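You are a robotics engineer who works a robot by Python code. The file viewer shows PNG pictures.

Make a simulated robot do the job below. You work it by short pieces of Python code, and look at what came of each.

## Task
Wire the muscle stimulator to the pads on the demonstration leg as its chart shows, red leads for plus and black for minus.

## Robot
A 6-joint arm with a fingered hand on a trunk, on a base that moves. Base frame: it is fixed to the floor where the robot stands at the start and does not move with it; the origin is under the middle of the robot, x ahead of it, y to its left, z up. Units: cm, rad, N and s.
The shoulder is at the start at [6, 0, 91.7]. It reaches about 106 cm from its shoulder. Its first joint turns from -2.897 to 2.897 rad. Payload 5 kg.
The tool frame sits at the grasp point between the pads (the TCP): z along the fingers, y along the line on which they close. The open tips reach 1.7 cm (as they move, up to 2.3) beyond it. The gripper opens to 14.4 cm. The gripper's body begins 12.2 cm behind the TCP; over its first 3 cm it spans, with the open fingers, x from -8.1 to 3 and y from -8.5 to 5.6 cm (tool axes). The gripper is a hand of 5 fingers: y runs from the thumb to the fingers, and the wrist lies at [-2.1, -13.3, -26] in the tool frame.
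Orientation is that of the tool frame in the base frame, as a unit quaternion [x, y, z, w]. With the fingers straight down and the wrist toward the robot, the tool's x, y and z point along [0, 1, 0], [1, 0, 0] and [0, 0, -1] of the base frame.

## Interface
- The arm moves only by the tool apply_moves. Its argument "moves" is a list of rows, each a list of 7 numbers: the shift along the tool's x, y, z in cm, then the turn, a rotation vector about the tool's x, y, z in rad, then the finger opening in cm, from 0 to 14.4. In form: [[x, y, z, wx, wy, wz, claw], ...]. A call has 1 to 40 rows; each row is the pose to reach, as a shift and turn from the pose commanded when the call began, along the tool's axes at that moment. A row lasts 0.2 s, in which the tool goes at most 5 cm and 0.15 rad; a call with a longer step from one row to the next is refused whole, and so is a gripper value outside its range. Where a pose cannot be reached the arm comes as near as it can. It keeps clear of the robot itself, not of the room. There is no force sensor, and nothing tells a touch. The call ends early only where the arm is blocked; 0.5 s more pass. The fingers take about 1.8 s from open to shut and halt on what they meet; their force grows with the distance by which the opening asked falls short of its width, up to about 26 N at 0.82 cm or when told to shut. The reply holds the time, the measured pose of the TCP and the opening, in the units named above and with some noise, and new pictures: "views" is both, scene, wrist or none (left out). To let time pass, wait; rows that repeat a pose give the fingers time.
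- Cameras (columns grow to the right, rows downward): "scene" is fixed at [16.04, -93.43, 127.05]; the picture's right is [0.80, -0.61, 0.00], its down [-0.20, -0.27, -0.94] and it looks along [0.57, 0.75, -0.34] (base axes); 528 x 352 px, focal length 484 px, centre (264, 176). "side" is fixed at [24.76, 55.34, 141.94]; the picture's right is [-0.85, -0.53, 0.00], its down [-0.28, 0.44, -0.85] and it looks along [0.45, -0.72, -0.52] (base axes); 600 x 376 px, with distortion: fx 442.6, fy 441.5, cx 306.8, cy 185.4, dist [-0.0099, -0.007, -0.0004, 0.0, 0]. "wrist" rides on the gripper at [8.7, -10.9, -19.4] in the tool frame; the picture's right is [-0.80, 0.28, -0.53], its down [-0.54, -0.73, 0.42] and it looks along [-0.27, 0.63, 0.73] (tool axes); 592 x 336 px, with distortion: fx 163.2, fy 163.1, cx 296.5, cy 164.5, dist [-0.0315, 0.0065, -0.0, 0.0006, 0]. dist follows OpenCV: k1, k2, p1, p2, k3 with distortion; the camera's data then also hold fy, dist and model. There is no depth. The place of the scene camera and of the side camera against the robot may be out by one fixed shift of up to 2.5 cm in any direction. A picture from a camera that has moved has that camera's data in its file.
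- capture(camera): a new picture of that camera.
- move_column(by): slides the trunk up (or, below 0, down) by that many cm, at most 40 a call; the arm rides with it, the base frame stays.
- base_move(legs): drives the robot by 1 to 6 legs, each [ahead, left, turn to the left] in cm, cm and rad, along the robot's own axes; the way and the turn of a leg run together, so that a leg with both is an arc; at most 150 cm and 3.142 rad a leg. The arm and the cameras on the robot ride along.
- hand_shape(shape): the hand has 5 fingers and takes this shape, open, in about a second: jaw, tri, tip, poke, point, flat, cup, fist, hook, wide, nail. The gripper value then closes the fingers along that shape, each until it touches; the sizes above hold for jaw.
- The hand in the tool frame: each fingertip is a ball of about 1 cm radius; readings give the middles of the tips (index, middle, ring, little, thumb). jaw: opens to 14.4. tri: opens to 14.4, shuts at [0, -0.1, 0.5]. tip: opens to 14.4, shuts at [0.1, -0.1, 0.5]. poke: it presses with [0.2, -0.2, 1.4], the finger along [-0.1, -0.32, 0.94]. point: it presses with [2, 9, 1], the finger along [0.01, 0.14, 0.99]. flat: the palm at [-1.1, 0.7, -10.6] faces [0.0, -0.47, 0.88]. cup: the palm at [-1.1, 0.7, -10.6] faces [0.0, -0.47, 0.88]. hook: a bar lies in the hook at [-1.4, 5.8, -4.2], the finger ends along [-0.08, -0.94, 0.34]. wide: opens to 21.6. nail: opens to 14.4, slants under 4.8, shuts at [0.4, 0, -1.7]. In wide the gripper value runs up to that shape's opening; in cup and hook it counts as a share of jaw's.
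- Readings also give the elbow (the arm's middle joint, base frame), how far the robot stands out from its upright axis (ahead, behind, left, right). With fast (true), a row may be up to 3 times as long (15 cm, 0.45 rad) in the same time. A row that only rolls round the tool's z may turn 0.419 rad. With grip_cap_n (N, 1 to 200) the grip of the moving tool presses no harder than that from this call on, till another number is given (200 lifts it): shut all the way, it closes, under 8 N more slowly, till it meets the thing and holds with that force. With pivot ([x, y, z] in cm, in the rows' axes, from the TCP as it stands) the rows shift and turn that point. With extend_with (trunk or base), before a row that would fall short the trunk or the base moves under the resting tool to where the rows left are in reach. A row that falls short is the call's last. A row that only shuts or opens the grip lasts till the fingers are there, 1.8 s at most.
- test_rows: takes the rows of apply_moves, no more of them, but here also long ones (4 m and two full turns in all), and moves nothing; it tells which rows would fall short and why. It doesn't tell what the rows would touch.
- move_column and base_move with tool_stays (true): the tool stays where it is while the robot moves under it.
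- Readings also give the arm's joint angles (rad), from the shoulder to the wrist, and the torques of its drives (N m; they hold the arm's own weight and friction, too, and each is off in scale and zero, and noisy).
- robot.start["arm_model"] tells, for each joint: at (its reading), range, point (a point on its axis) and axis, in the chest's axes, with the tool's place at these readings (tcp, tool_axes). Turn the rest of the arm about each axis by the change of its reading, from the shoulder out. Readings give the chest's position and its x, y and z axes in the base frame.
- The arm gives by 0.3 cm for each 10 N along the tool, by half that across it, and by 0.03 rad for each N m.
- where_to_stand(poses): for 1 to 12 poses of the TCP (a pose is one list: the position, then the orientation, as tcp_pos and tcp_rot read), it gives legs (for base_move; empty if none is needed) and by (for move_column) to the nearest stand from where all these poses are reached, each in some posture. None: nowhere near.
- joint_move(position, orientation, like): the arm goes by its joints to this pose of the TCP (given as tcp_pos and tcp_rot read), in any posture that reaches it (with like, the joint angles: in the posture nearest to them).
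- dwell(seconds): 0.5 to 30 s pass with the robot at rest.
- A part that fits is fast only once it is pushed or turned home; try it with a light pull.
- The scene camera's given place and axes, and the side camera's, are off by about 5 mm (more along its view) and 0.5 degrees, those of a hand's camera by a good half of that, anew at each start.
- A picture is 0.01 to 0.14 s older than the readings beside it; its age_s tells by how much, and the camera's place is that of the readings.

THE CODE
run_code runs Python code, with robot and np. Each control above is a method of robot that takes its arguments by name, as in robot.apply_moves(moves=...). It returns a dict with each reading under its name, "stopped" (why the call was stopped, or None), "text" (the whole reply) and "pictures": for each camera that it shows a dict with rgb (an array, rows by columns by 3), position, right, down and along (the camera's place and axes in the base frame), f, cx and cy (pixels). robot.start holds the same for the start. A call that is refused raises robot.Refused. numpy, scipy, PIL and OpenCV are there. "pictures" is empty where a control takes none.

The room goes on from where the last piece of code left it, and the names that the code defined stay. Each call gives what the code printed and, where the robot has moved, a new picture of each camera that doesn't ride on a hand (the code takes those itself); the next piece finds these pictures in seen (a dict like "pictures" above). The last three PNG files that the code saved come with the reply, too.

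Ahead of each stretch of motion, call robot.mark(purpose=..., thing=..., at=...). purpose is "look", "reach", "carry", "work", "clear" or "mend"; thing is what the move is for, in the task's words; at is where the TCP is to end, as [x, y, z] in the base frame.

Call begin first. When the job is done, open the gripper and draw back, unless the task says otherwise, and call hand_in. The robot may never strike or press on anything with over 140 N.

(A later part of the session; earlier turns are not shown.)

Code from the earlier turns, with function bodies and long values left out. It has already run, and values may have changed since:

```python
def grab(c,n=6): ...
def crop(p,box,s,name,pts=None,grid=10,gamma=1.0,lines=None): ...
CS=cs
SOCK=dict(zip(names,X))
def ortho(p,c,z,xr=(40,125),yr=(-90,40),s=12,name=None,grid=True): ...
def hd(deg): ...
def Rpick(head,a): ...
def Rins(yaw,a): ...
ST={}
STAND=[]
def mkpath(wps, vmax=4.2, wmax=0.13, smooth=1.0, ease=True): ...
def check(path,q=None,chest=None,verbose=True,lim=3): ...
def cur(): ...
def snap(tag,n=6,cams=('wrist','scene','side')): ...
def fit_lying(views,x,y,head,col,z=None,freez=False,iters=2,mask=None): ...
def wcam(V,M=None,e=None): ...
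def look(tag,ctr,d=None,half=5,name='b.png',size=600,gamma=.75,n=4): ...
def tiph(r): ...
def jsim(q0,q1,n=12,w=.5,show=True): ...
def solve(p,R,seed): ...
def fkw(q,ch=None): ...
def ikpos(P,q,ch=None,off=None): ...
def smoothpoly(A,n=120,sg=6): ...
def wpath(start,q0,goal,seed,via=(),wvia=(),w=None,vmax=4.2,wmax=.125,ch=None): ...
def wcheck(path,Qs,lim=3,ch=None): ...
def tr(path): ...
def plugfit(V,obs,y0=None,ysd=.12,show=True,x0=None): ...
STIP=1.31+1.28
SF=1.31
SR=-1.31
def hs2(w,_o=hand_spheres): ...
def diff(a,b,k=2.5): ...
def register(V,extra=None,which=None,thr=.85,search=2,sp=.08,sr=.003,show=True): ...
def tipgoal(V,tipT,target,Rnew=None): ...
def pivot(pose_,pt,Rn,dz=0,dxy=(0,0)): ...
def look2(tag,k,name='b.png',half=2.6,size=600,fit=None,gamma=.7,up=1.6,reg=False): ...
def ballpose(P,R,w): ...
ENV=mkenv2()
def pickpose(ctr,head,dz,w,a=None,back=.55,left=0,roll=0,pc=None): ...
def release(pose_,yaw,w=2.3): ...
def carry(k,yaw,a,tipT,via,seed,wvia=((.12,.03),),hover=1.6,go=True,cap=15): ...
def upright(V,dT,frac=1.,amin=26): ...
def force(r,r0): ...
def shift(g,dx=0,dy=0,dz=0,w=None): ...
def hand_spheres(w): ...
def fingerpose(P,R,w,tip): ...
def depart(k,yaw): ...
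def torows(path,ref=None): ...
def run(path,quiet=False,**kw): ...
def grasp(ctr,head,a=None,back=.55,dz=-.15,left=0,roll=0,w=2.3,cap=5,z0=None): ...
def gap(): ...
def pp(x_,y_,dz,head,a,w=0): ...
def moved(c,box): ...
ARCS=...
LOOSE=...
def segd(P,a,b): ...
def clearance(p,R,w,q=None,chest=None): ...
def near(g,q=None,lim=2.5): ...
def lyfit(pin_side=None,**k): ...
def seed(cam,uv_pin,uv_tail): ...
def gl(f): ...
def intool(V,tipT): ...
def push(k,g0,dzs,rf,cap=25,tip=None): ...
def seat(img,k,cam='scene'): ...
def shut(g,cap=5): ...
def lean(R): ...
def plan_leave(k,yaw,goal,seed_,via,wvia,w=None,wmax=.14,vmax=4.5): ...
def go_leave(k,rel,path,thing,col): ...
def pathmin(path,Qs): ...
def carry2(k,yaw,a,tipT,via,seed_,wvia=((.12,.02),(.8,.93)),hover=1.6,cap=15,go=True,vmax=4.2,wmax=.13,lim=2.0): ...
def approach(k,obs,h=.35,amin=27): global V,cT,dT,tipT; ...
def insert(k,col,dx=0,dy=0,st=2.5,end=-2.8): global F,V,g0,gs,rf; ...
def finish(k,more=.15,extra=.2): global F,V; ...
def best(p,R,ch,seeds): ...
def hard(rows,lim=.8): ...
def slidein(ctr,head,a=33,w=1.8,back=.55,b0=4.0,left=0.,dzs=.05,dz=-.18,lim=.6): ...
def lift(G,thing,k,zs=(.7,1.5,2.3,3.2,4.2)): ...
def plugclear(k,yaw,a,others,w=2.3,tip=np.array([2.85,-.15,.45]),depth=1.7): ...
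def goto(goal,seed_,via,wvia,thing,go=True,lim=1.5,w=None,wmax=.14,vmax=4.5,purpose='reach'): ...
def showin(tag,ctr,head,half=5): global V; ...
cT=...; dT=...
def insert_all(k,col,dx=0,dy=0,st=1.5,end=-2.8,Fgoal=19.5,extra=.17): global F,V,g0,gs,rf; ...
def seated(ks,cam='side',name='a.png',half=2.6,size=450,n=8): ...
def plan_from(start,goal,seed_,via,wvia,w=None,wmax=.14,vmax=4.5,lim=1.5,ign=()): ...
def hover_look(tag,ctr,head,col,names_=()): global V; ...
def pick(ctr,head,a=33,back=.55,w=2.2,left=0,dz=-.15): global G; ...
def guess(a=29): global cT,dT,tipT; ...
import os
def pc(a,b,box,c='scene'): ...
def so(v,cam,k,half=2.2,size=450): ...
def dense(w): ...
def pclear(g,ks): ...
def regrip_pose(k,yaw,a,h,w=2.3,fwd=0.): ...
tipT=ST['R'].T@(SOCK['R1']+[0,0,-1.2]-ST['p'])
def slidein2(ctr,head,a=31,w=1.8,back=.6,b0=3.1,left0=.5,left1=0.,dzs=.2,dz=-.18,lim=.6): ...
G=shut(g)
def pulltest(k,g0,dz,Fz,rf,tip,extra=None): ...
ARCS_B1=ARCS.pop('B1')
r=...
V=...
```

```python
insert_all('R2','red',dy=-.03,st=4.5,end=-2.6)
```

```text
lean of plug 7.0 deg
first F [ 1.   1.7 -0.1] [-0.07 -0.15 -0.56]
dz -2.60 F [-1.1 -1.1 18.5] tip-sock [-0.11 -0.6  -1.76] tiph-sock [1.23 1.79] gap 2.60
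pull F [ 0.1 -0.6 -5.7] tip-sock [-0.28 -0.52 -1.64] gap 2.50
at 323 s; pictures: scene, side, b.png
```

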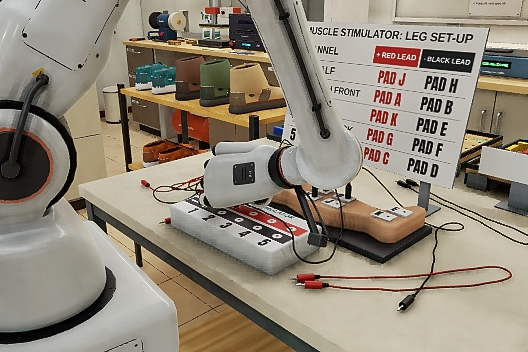

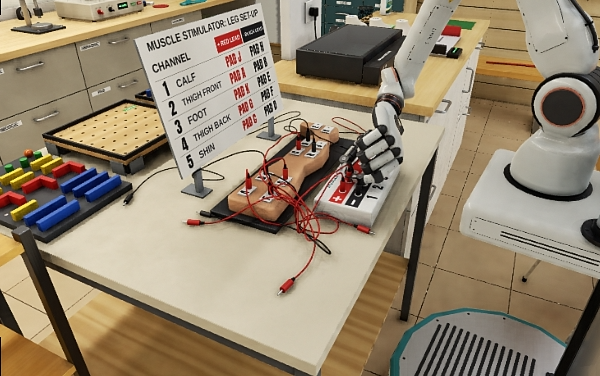

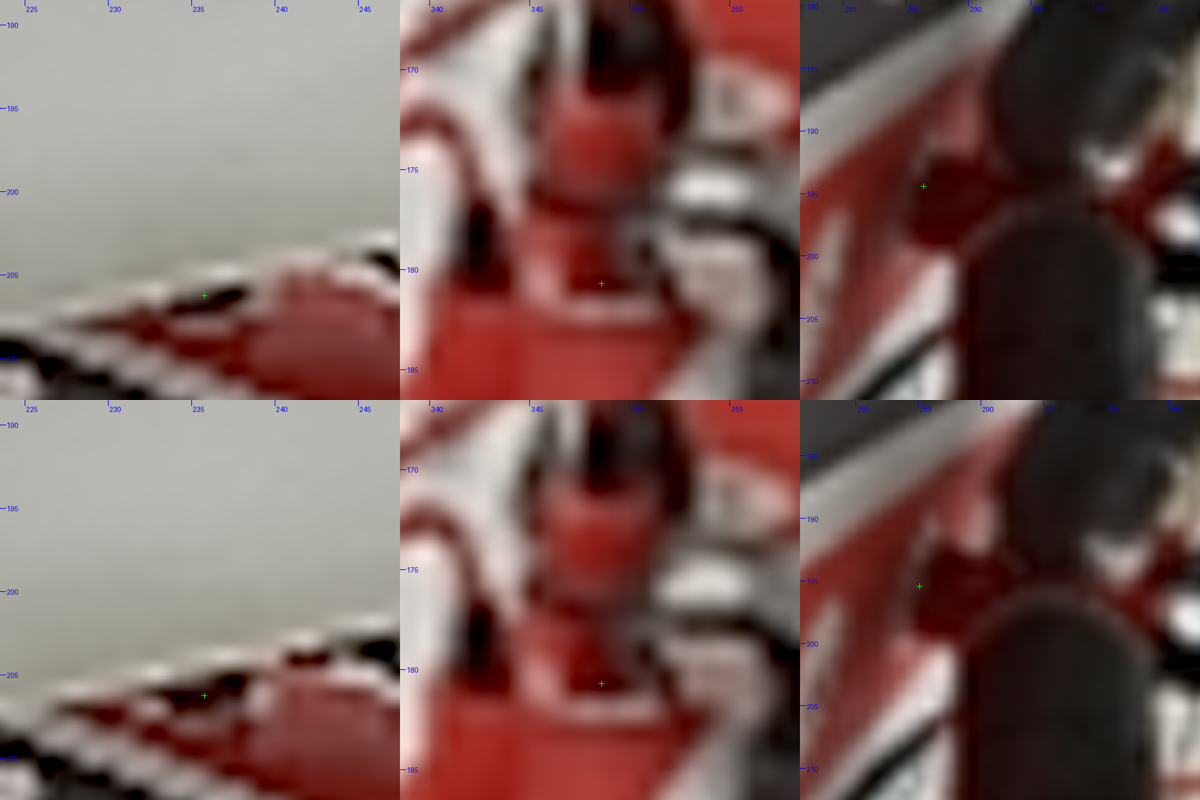

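```python
STAND.append('R2'); ARCS['B1']=ARCS_B1
Sd=grab('side',10); Sc=grab('scene',10)
crop(Sd,(170,140,390,305),7,'a.png',gamma=.85)
ortho(Sd,CS['side'],85.4,(46,110),(-18,20),18,name='b.png')
```

```text
at 323 s; pictures: a.png, b.png
```

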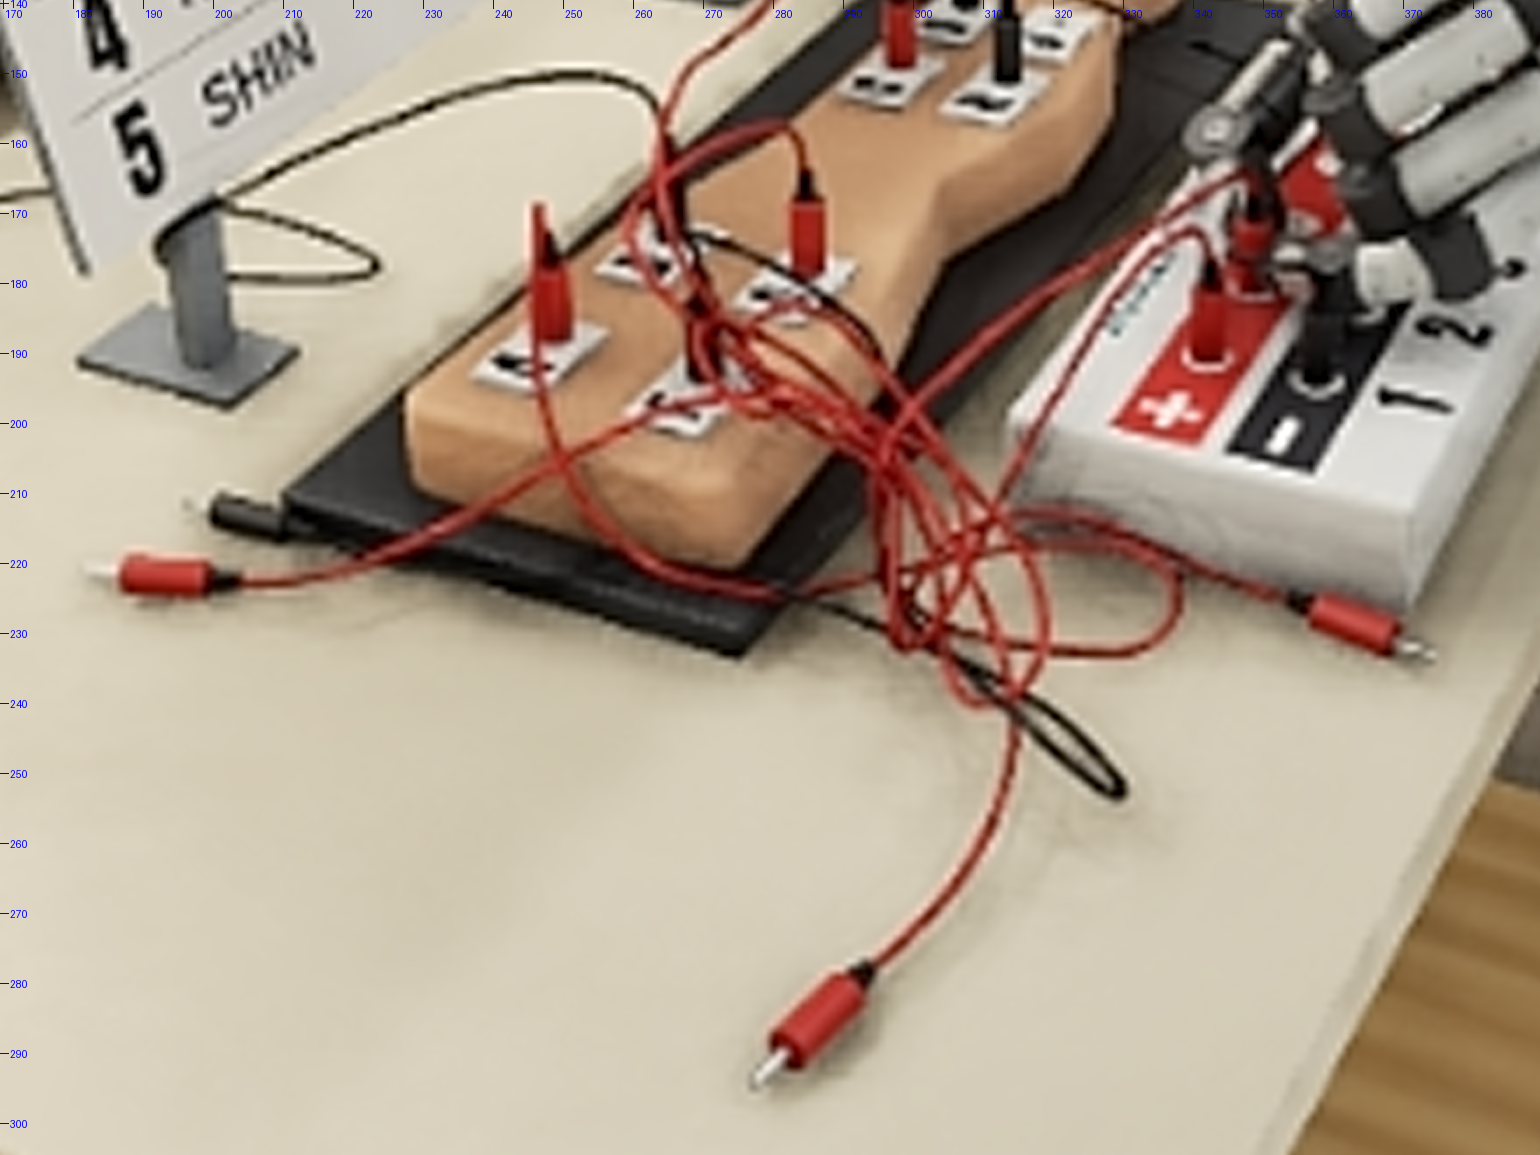

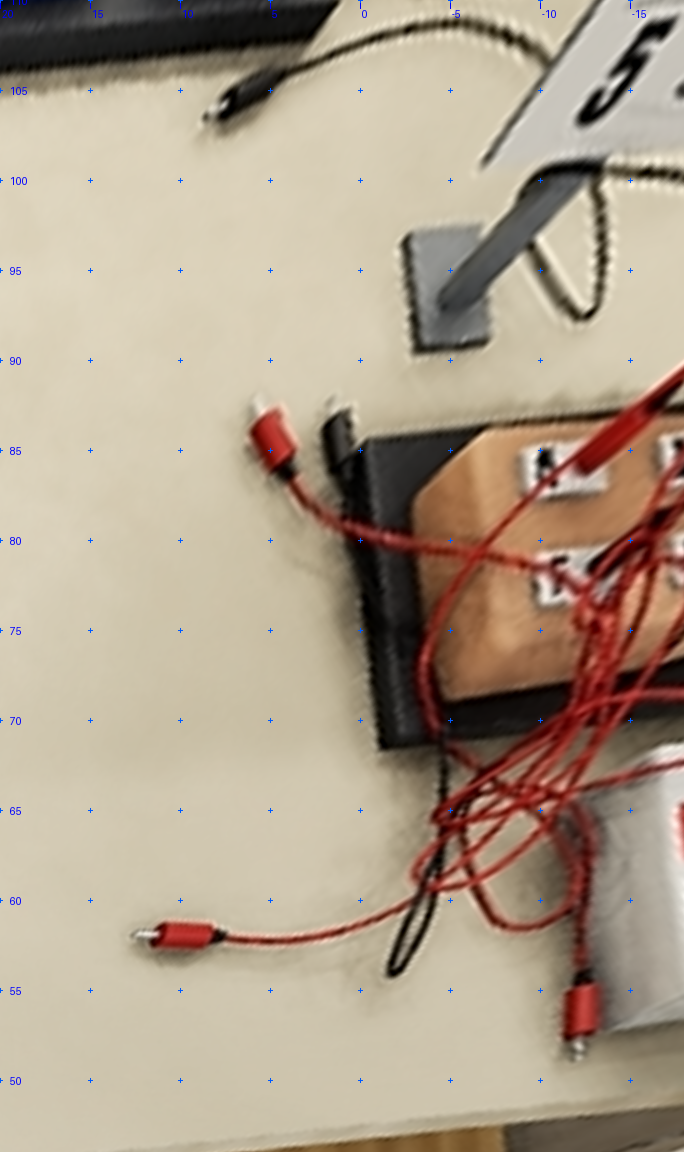

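```python
for nm,pin,tl,col in [('RA2',(181,221.3),(204,222.8),'r'),('RB1',(277,294.7),(294,277),'r'),('RD2',(374.3,233.3),(353,225),'r'),('KA2',(195,211.5),(213.5,215.5),'k')]:
    s1=seed(CS['side'],pin,tl); o=fit_lying([(Sd,CS['side'])],*s1[0],s1[1],col,iters=3); print(nm,np.round(s1[0],2),round(s1[1]),o[0].round(2),round(o[1],1),round(o[2],2)); LOOSE[nm]=(list(o[0]),o[1]) if o[2]<.22 else ([*s1[0],85.5],s1[1])
ARCS['tangle']=[(61,-2,90),(66,-6,93),(72,-8,96)]
ARCS['A']=[(78.8,-6.2,94),(78.4,-5.4,96),(76,-3,94.5),(72,-1.5,89.5),(67,-3,88)]
ARCS['F']=[(73.5,-6.9,94),(72.5,-6.5,96.3),(68,-6,94.5),(63,-3,89)]
ARCS['G']=[(74.5,-13.8,94),(75,-12.5,96),(75,-8,96),(71,-6,95)]
ARCS['C']=[(79.95,-27.7,94),(79.8,-26.5,95.5),(79,-18,96),(76,-10,96),(71,-6,95)]
ARCS['R2']=[(62.4,-21.8,93),(63,-20.5,95),(65,-14,94),(66,-7,91)]
print(ENV['plate'])
c,h0=LOOSE['RA2']
for h in (h0-14,h0-7,h0):
  for a in (14,20,26,32):
    g=pickpose(c,h,-.15,1.8,a=a); print(round(h),a,near(g,None,2))
```

```text
RA2 [85.47  5.01] 27 [85.17  4.97 85.51] 26.5 0.13
RB1 [58.03 10.14] 90 [57.92  9.97 85.51] 87.4 0.19
RD2 [ 53.7  -12.11] 177 [ 53.81 -12.2   85.51] 176.1 0.23
KA2 [85.34  1.3 ] 14 [83.74  0.76 85.51] 24.5 0.29
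(array([ 79.5  , -23.2  ,  85.459]), array([ 8.7, 24. ,  0.6]), array([[ 0.994, -0.11 ,  0.   ],
       [ 0.11 ,  0.994,  0.   ],
       [ 0.   ,  0.   ,  1.   ]]))
13 14 {'plate': (0.4, 0), 'leg': (-1.1, 19), 'KA2': (0.1, 0), 'RA2': (0.3, 0)}
13 20 {'plate': (0.4, 0), 'leg': (-1.2, 19), 'arcA': (2.0, 21), 'KA2': (0.1, 0), 'RA2': (0.3, 0)}
13 26 {'plate': (0.1, 16), 'leg': (-1.2, 19), 'arcA': (1.8, 21), 'KA2': (0.2, 0), 'RA2': (0.3, 0)}
13 32 {'plate': (-0.6, 16), 'leg': (-1.2, 19), 'arcA': (1.7, 21), 'KA2': (0.2, 0), 'RA2': (0.3, 0)}
20 14 {'plate': (0.4, 0), 'leg': (-1.1, 16), 'arcA': (1.8, 21), 'KA2': (0.1, 0), 'RA2': (0.4, 0)}
20 20 {'plate': (0.4, 0), 'leg': (-1.1, 16), 'arcA': (1.5, 21), 'KA2': (0.1, 0), 'RA2': (0.4, 0)}
20 26 {'plate': (0.1, 16), 'leg': (-1.2, 16), 'arcA': (1.4, 21), 'KA2': (0.1, 0), 'RA2': (0.4, 0)}
20 32 {'plate': (-0.6, 16), 'leg': (-1.2, 16), 'arcA': (1.4, 22), 'KA2': (0.1, 0), 'RA2': (0.4, 0)}
27 14 {'plate': (0.4, 0), 'leg': (-1.7, 16), 'arcA': (1.6, 21), 'KA2': (0.1, 0), 'RA2': (0.4, 6)}
27 20 {'plate': (0.4, 0), 'leg': (-1.8, 16), 'arcA': (1.4, 22), 'KA2': (0.1, 0), 'RA2': (0.4, 6)}
27 26 {'plate': (0.1, 16), 'leg': (-1.9, 16), 'arcA': (0.7, 22), 'KA2': (0.1, 0), 'RA2': (0.4, 6)}
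27 32 {'plate': (-0.6, 16), 'leg': (-1.9, 16), 'arcA': (0.1, 22), 'KA2': (0.1, 0), 'RA2': (0.4, 6)}
at 323 s; pictures: none, as the robot has not moved
```

```python
for xy in [(85.5,10),(85,11.5),(87,11)]:
  for h in (28,42,55):
    print(xy,h,{k:v for k,v in near(pickpose([*xy,0],h,-.15,2.1,a=31),None,2.5).items() if k!='RA2'})
c0=np.array([85.25,4.98,85.5]); h0=26.5; tail=c0-2.25*hd(h0)+.15*hd(h0-90)
Rr=Rpick(22,18); TIP7=np.array([0.0,4.55,0.38])
print(near(fingerpose([tail[0],tail[1],86.4],Rr,7,TIP7),None,3))
goal=fingerpose([tail[0],tail[1],89.3],Rr,7,TIP7)
rel=[ST['neutral']]+release(ST['neutral'],57)
path=plan_from(rel[-1],goal,[-0.85,0.85,0,1.4,-1.3,1.0,2.4],[(.12,(61,-24,99)),(.4,(66,-14,105)),(.68,(76,3,104)),(.9,(82,8.5,95))],((.1,.02),(.86,.97)),lim=1.2,ign=('arcB1',))
if path: print(len(path),[round(p[2],1) for p in path]); tr(rel+path)
```

```text
(85.5, 10) 28 {'plate': (1.0, 16), 'KA2': (1.3, 19)}
(85.5, 10) 42 {'plate': (0.0, 16), 'leg': (0.9, 21), 'KA2': (0.4, 16)}
(85.5, 10) 55 {'plate': (-0.4, 16), 'leg': (-0.5, 21), 'arcA': (2.0, 22), 'KA2': (-0.3, 16)}
(85, 11.5) 28 {'plate': (2.5, 16)}
(85, 11.5) 42 {'plate': (1.4, 14), 'leg': (2.5, 21), 'KA2': (1.8, 16)}
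(85, 11.5) 55 {'plate': (0.3, 14), 'leg': (1.1, 21), 'KA2': (0.8, 16)}
(87, 11) 28 {'plate': (1.8, 16), 'KA2': (1.8, 19)}
(87, 11) 42 {'plate': (0.7, 16), 'leg': (1.8, 21), 'KA2': (0.7, 16)}
(87, 11) 55 {'plate': (-0.2, 14), 'leg': (0.5, 21), 'KA2': (-0.0, 14)}
{'plate': (1.4, 0), 'leg': (1.9, 19), 'KA2': (1.4, 0), 'RA2': (-0.4, 0)}
rows 22 margin [1.96 1.11 0.25 1.68 1.24 0.97] q6 [1.62 1.54] qend [-0.9   0.95  0.    1.1  -1.19  1.54  2.03]
  near: {'table': (3.12, 0, 21), 'stim': (3.47, 0, 0), 'plate': (2.96, 0, 21), 'leg': (3.17, 1, 21), 'plugB1': (3.47, 0, 0), 'plugR2': (2.1, 0, 0), 'arcB1': (3.13, 6, 0), 'arcR2': (2.41, 0, 0), 'KA2': (3.1, 0, 21), 'RA2': (2.18, 0, 21)}
22 [2.5, 2.7, 2.9, 3.1, 3.3, 3.4, 3.6, 3.7, 3.9, 4.1, 4.3, 4.5, 4.7, 4.9, 5.1, 5.3, 5.6, 5.8, 6.1, 6.5, 6.8, 7]
every row is in reach
at 323 s; pictures: scene, side
```

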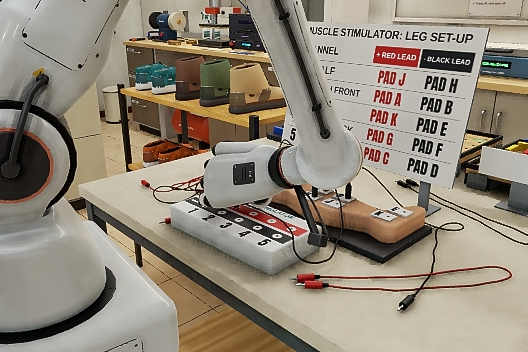

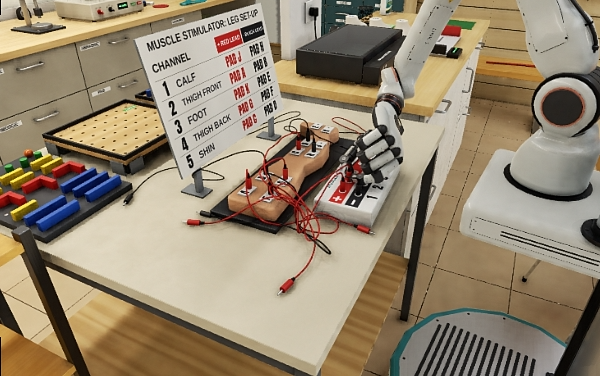

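```python
n_=len(path); path=[(p_,R_,float(np.clip(2.3+(i-3)/(n_*.6-3)*4.7,2.3,7))) for i,(p_,R_,w_) in enumerate(path)]
r=go_leave('R2',rel,path,'free red plug of pad G','red')
hover_look('RA2 hover',c0,h0,'r')
```

```text
gap 4.4399999999999995
t 330.9 tcp [81.26, 7.96, 89.61] err [-0.23 -0.06 -0.05] open 7.08 q [-0.9, 0.94, 0.0, 1.12, -1.19, 1.53, 2.04] tau2 -38.9 tips [-0.05, 4.51, 0.41] [0.0, -4.64, 0.32]
wrist fit (array([85.137,  4.933, 85.509]), np.float64(24.64107200864061), np.float64(0.1255365339719041))
at 331 s; pictures: scene, side, b.png
```

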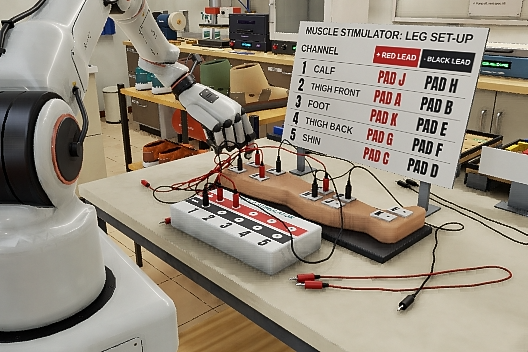

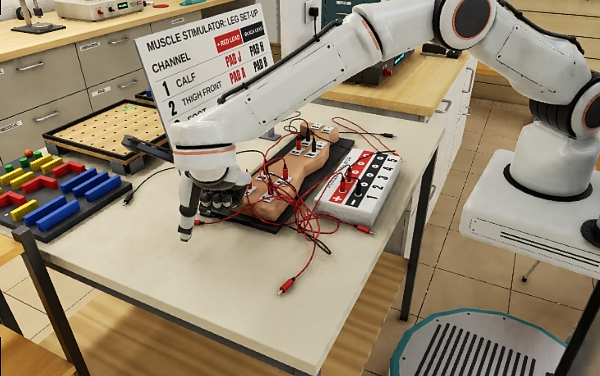

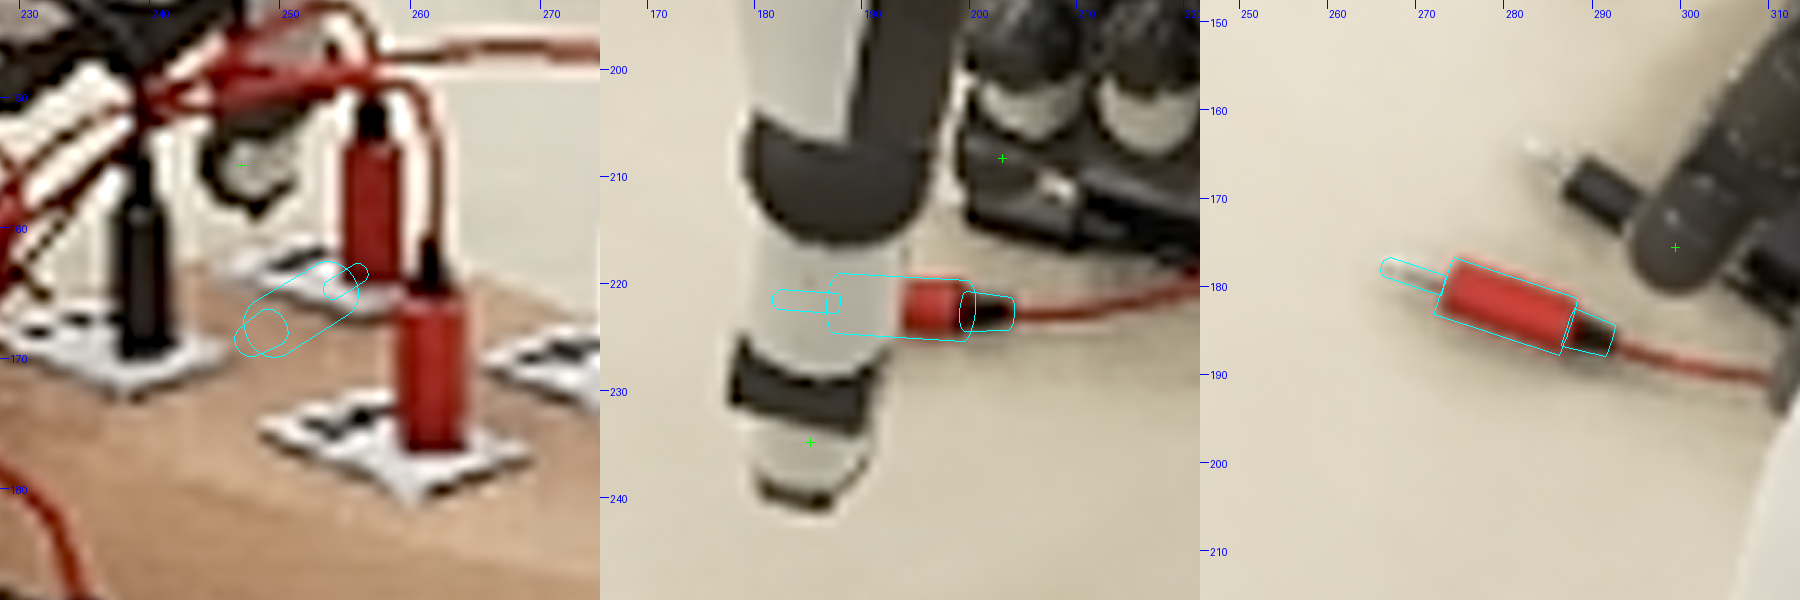

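```python
def fdrag(tail,R0,wps,thing,z=86.42,tipi=0,vmax=1.6,w=7,lim=.5):
    """wps: [(x,y,R)] for the finger tip"""
    T=np.array(ST['r']['fingertips'][tipi]); rf=ST['r']; off=(ST['p']-ST['cp'])*.6; off[2]=0
    P=lambda x_,y_,z_,R_:fingerpose([x_-off[0],y_-off[1],z_],R_,w,T)
    z0=tiph(rf)[0 if tipi==0 else 1]
    down=[P(tail[0],tail[1],z_,R0) for z_ in (90,88.4,87.4,86.8,z) if z_<z0-.3]
    way=mkpath([down[-1]]+[P(x_,y_,z-.05,R_) for x_,y_,R_ in wps],vmax=vmax)
    if not hard(down+way,lim): return None
    robot.mark(purpose='work',thing=thing,at=way[-1][0].tolist())
    r=run(down,quiet=True); F=force(r,rf); print('press',tiph(r),F.round(1))
    if F[2]<1.0 and tiph(r)[0 if tipi==0 else 1]>86.4: way=[shift(g_,dz=-.12) for g_ in way]
    if F[2]>7: way=[shift(g_,dz=.15) for g_ in way]
    r=run(way,quiet=True); print('end',tiph(r),force(r,rf).round(1)); return r
c0=np.array([85.17,4.95,85.5]); h0=25.3; tail=c0-2.2*hd(h0)+.3*hd(h0-90)
r=fdrag(tail,Rr,[(tail[0]-.2,tail[1]+3.5,Rr),(tail[0]-.6,tail[1]+7.2,Rr)],'free red plug of pad G: slide it clear of the leg')
V=look('RA2 dragged',c0+[-.6,7.2,0],hd(h0),half=6)
```

```text
press [86.461 86.508] [ 0.3  0.1 -0.2]
end [86.519 86.44 ] [-0.3 -2.2  1.4]
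at 334 s; pictures: scene, side, b.png
```

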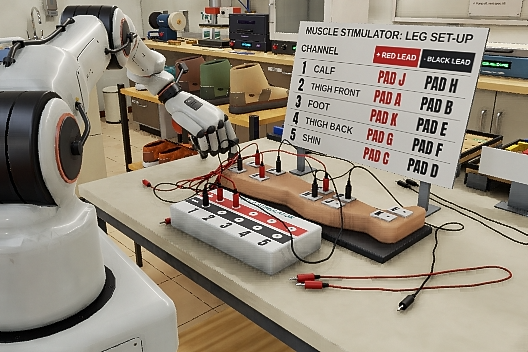

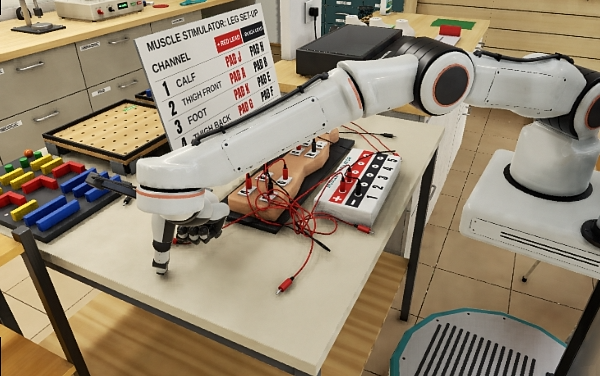

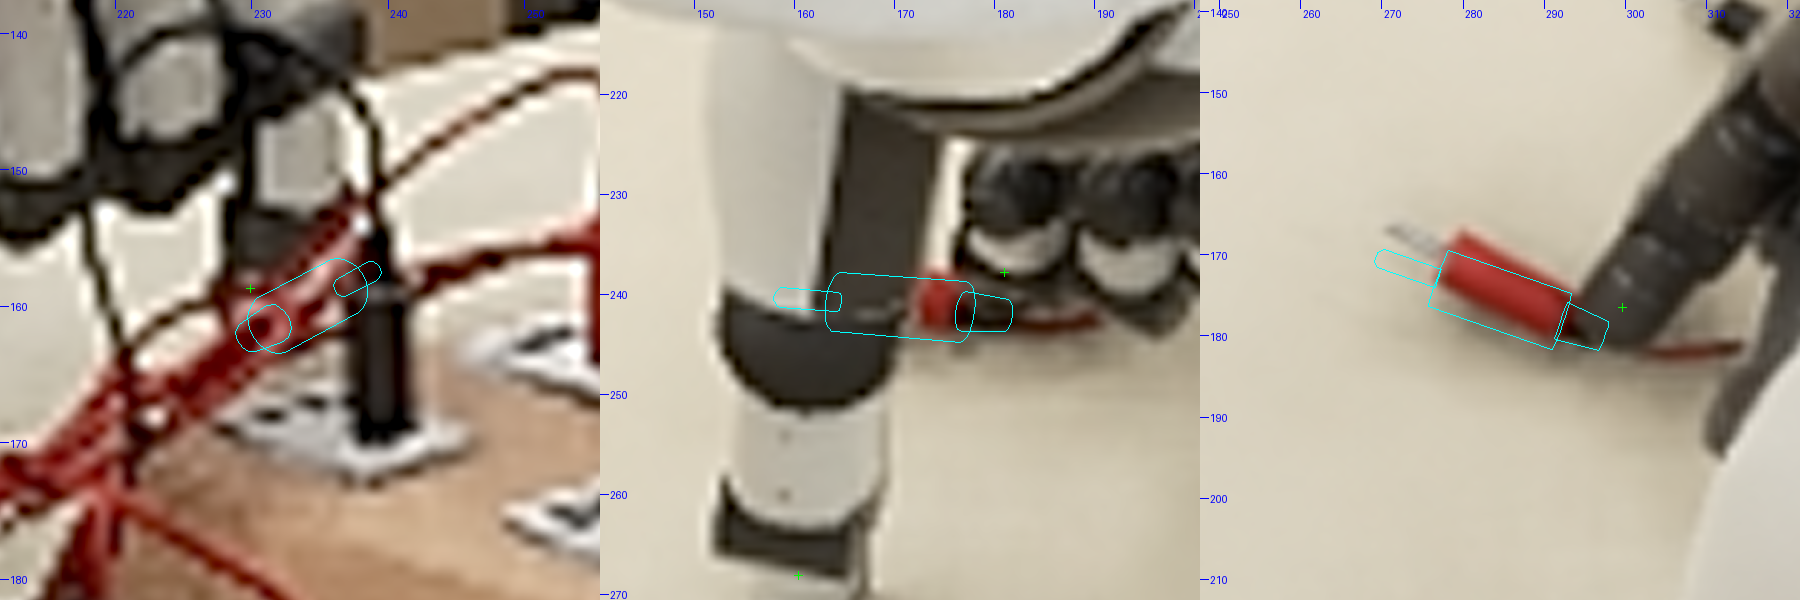

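```python
ctr=np.array([84.5,11.9,85.5]); head=32
p0,R0,w0=cur(); g=pickpose(ctr,head,2.4,2.1,a=31)
path=mkpath([cur(),(p0+[0,0,1.3],R0,6.2),((p0+g[0])/2+[0,0,1.6],Rpick(27,24),3.2),g],vmax=2.2)+[g]
check(path,lim=2)
if hard(path,1.) and tr(path):
    robot.mark(purpose='reach',thing='free red plug of pad G',at=g[0].tolist()); r=run(path)
    hover_look('RA2 hover2',ctr,head,'r')
```

```text
rows 7 ikerr 0.00 limit margin [1.9  0.85 0.65 1.54 1.12 0.6 ] min|q6| 1.17 maxstep 0.18 qend [-0.92  0.94  0.    1.26 -1.32  1.17  2.4 ]
  near: {'table': (0.45, 0, 0)}
every row is in reach
t 336.0 tcp [84.44, 11.71, 86.92] err [-0.08 -0.13 -0.15] open 2.52 q [-0.92, 0.94, 0.0, 1.26, -1.32, 1.18, 2.4] tau2 -38.4 tips [0.48, 2.06, -1.55] [0.29, -2.54, -1.69]
wrist fit (array([83.38 , 12.54 , 85.509]), np.float64(-6.093239952913423), np.float64(0.31558914513115816))
at 336 s; pictures: scene, side, b.png
```

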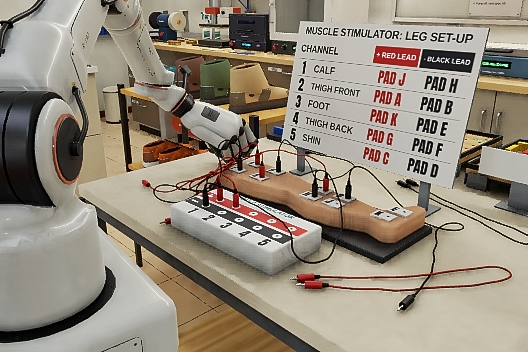

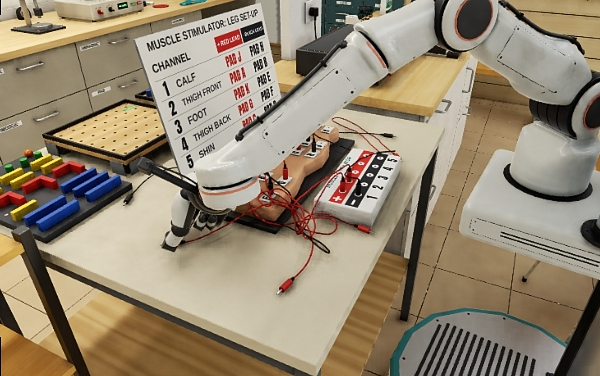

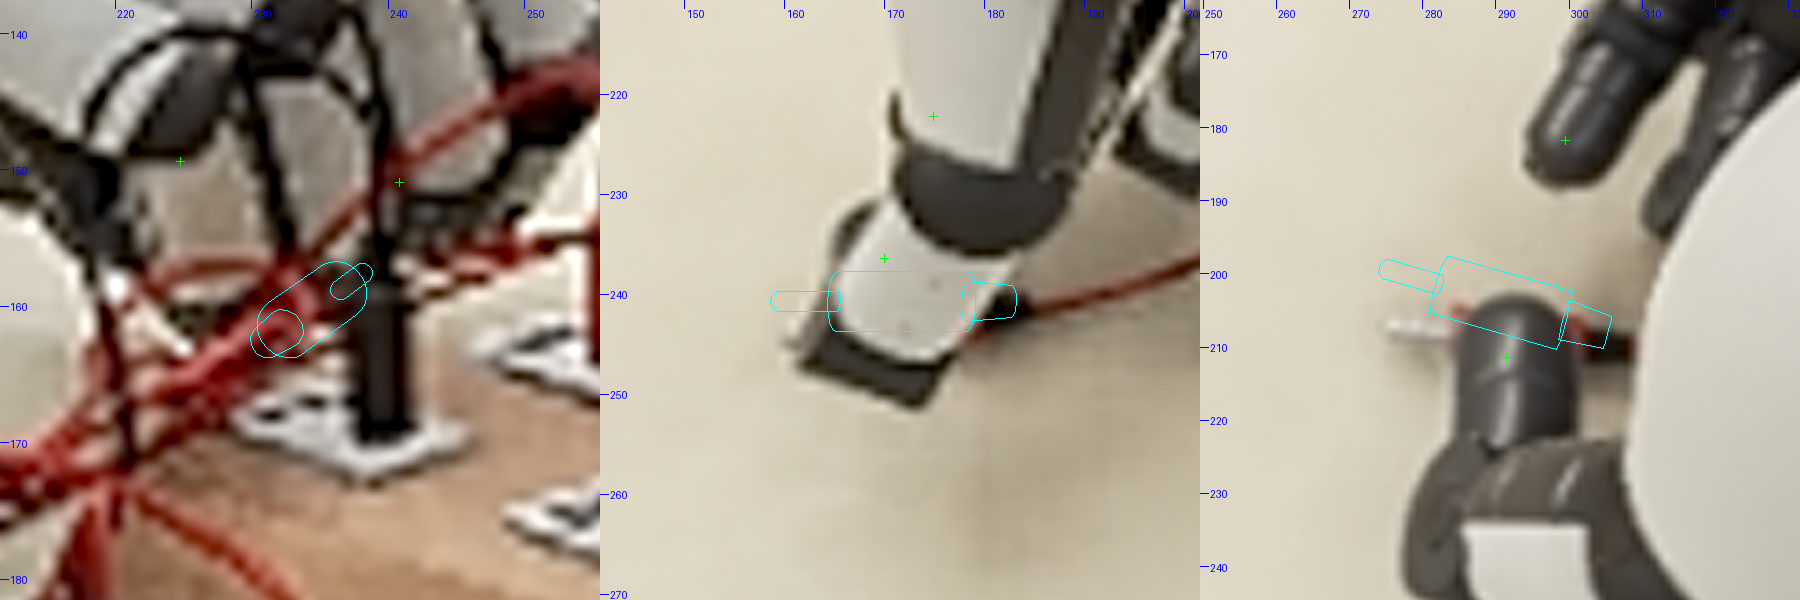

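```python
def pick(ctr,head,a=32,back=.55,w=2.2,left=0,dz=-.15):
    global G
    rf=ST['r']; ST['rf']=rf; off=(ST['p']-ST['cp'])*.5; off[2]=0
    gp=shift(pickpose(ctr,head,dz,w,a=a,back=back,left=left),-off[0],-off[1]); z0=ST['cp'][2]-gp[0][2]
    z1=min(2.0,z0-.2)
    rows=mkpath([cur(),shift(gp,dz=z1)],vmax=2.5,ease=False)+[shift(gp,dz=z) for z in (1.3,.6,.2) if z<z1-.25]+[gp]
    if not hard(rows,.5): return False
    r=run(rows,quiet=True); F=force(r,rf); h=tiph(r); print('down',h,'F',F.round(1))
    if h.mean()>86.3 and F[2]<3:
        gp=shift(gp,dz=-.15); r=run([gp],quiet=True); print('lower',tiph(r),force(r,rf).round(1))
    G=shut(gp)
    if 2.95<gap()<3.2: r=run([G],quiet=True,grip_cap_n=9); print('more',gap())
    return 2.45<gap()<3.0
cw=wcam(V); s1=seed(cw,(275,207.2),(306.5,210.3)); print(s1)
ctr=np.array([*s1[0],85.5]); head=s1[1]-3
print(near(pickpose(ctr,head,-.15,2.1,a=31),None,2))
if pick(ctr,head,a=31,w=2.1):
    lift(G,'red plug to stimulator channel 4 plus','R4',zs=(.7,1.5,2.3,3.3,4.6,6))
V=look('RA2 lifted',ctr+[0,0,6],hd(head),half=5)
```

```text
(array([83.722, 12.204]), np.float64(43.596400093038845))
{'RA2': (0.5, 19)}
down [86.051 86.143] F [-0.1  0.7  2.7]
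shut [85.999 86.235] F [0.8 1.  3. ] gap 2.81 [ 0.39  1.23 -1.51] [ 0.33 -1.58 -1.83] 0.54
t 340.3 tcp [83.75, 12.11, 90.43] err [-0.04 -0.11 -0.09] open 0.27 q [-0.91, 0.81, 0.0, 1.4, -1.33, 1.03, 2.37] tau2 -36.8 tips [0.39, 1.0, -1.55] [0.36, -1.52, -1.69]
gap 2.52
at 340 s; pictures: scene, side, b.png
```

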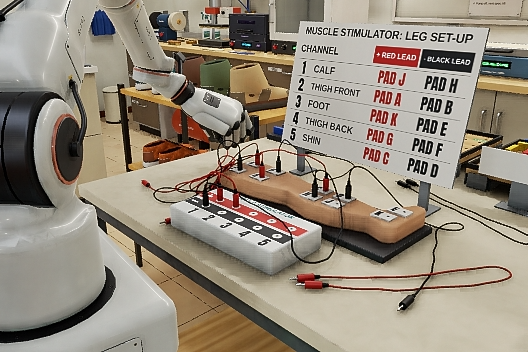

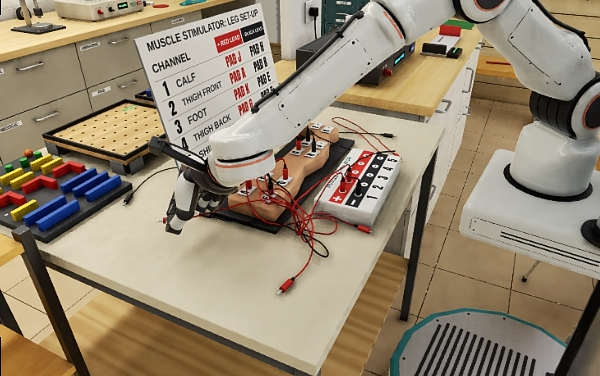

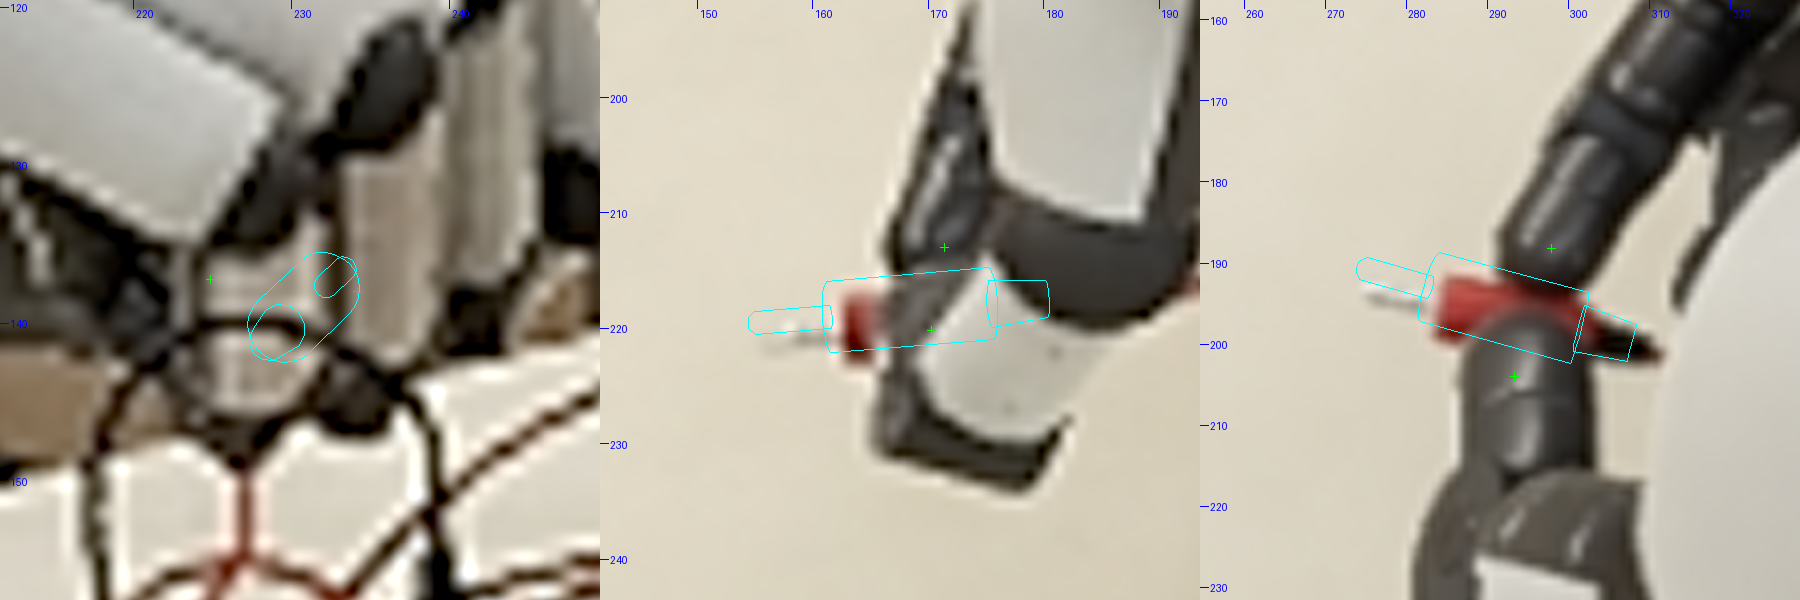

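```python
LOOSE.pop('RA2'); guess(24); ARCS_B1=ARCS.pop('B1')
def carry_plan(k,yaw,a,via,seed_,wvia=((.1,.02),(.82,.95)),hover=1.6,vmax=3.6,wmax=.13,lim=2.):
    Ri=Rins(yaw,a); goal=(SOCK[k]+[0,0,hover]-Ri@tipT,Ri,0)
    path,Qs=wpath(cur(),ST['q'],goal,np.array(seed_),via=via,wvia=wvia,vmax=vmax,wmax=wmax); wcheck(path,Qs,4)
    m=pathmin(path,Qs); bad={k_:round(v,1) for k_,v in m.items() if v<(lim if k_ in ENV or k_.startswith('plug') else -.5)}
    print('at depth',near(shift(goal,dz=-hover-1.6,w=2.3),Qs[-1]))
    if bad: print('BAD',bad); return None
    return path if tr(path) else None
path=carry_plan('R4',48,30,[(.15,(82.5,9,98.5)),(.42,(76,-2,103.5)),(.68,(69,-17,102.5)),(.9,(64.8,-29,97.5))],[0.46,0.41,0,2.3,0.58,1.63,1.81])
if path:
    n=int(len(path)*.76); print(n,path[n-1][0]); r=run(path[:n],grip_cap_n=15); print(gap())
    V=snap('RA2 mid',4); crop(V['side'],(170,100,410,305),5,'a.png',gamma=.85,grid=20); crop(V['scene'],(130,100,330,240),6,'b.png',gamma=.85,grid=20)
```

```text
rows 27 margin [1.96 1.28 0.3  1.55 1.19 0.64] q6 [1.03 1.68] qend [0.44 0.39 0.   2.26 0.5  1.68 1.85]
  near: {'stim': (3.7, 0, 26)}
at depth {'stim': (0.5, 0)}
every row is in reach
20 [ 67.946 -19.803  99.97 ]
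t 344.9 tcp [67.91, -19.87, 100.04] err [-0.04 -0.07  0.07] open 0.15 q [0.03, 0.22, 0.0, 2.04, 0.26, 1.58, 1.93] tau2 -21.7 tips [0.39, 1.0, -1.55] [0.36, -1.52, -1.69]
2.52
at 345 s; pictures: scene, side, a.png, b.png
```

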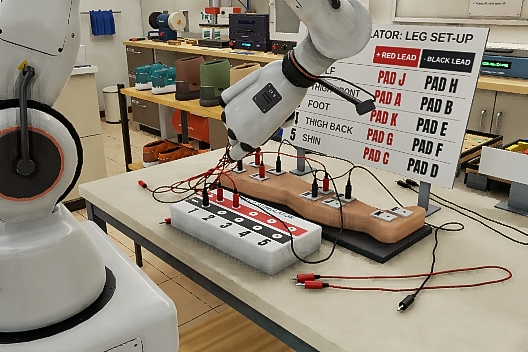

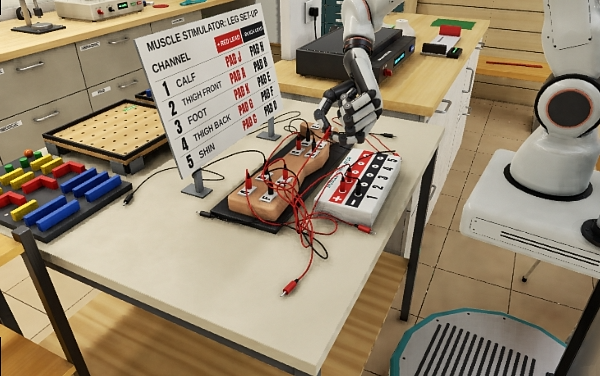

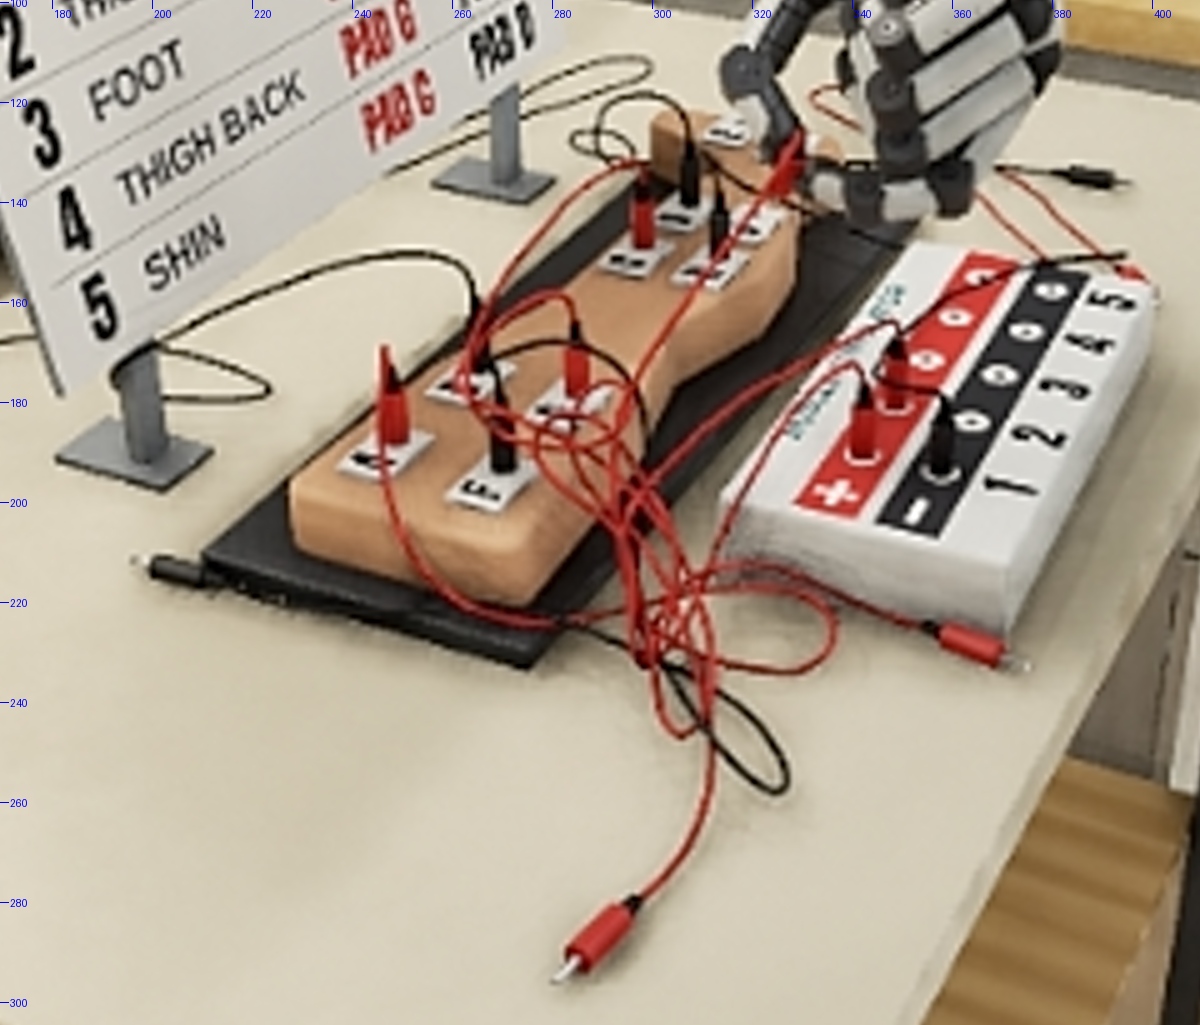

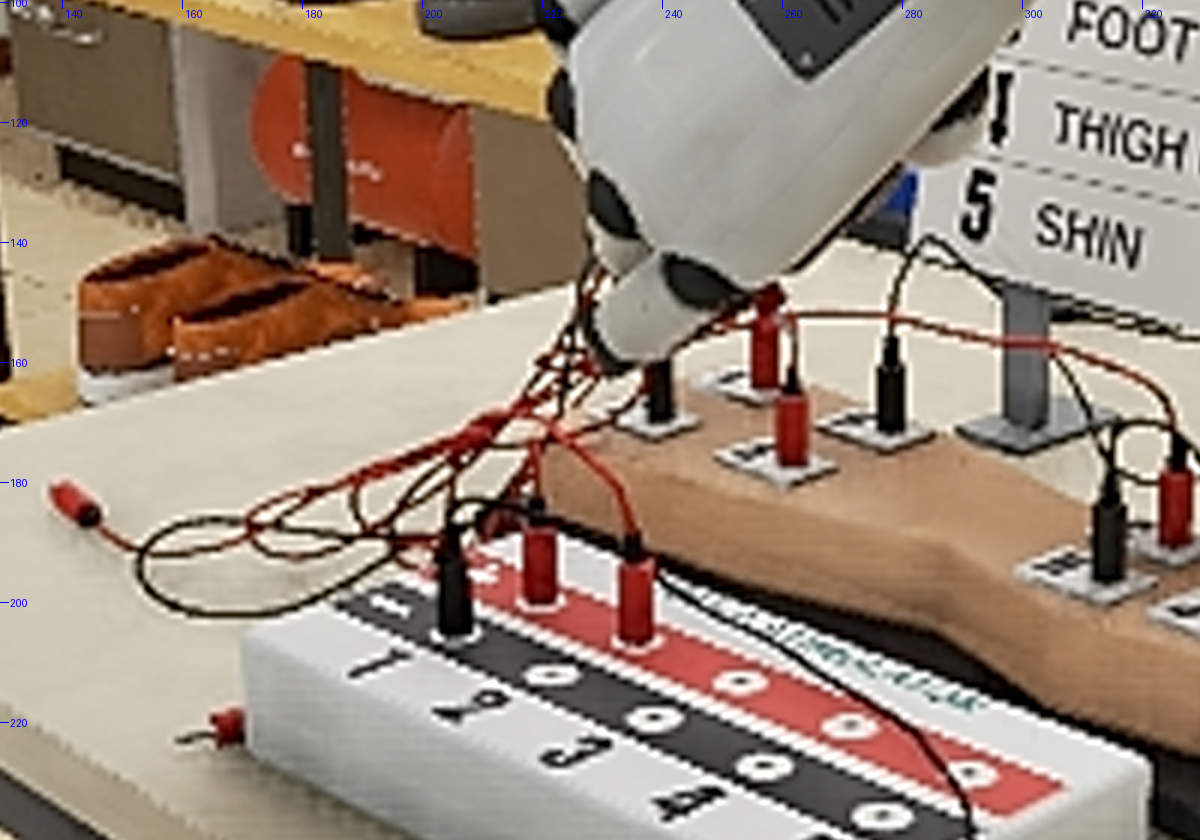

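```python
r=run(path[n:],grip_cap_n=18); print(gap()); V=look2('R4 hover','R4',fit=(cT,dT),up=1.9,half=3,reg=True)
```

```text
t 347.3 tcp [64.6, -29.85, 93.8] err [ 0.   -0.    0.02] open 0.16 q [0.44, 0.38, 0.0, 2.27, 0.51, 1.66, 1.86] tau2 -21.3 tips [0.6, 1.06, -1.52] [0.36, -1.45, -1.65]
2.51
e [-0.07  -0.058 -0.085  0.001 -0.     0.002] {'R3': [0.0, 0.0], 'R4': [0.0, 0.1], 'B2': [0.0, -0.1], 'B3': [0.1, -0.1], 'B4': [-0.1, 0.0], 'B5': [-0.0, -0.0]}
tip - socket by last fit [-0.069 -0.076  1.542]
at 348 s; pictures: scene, side, b.png
```

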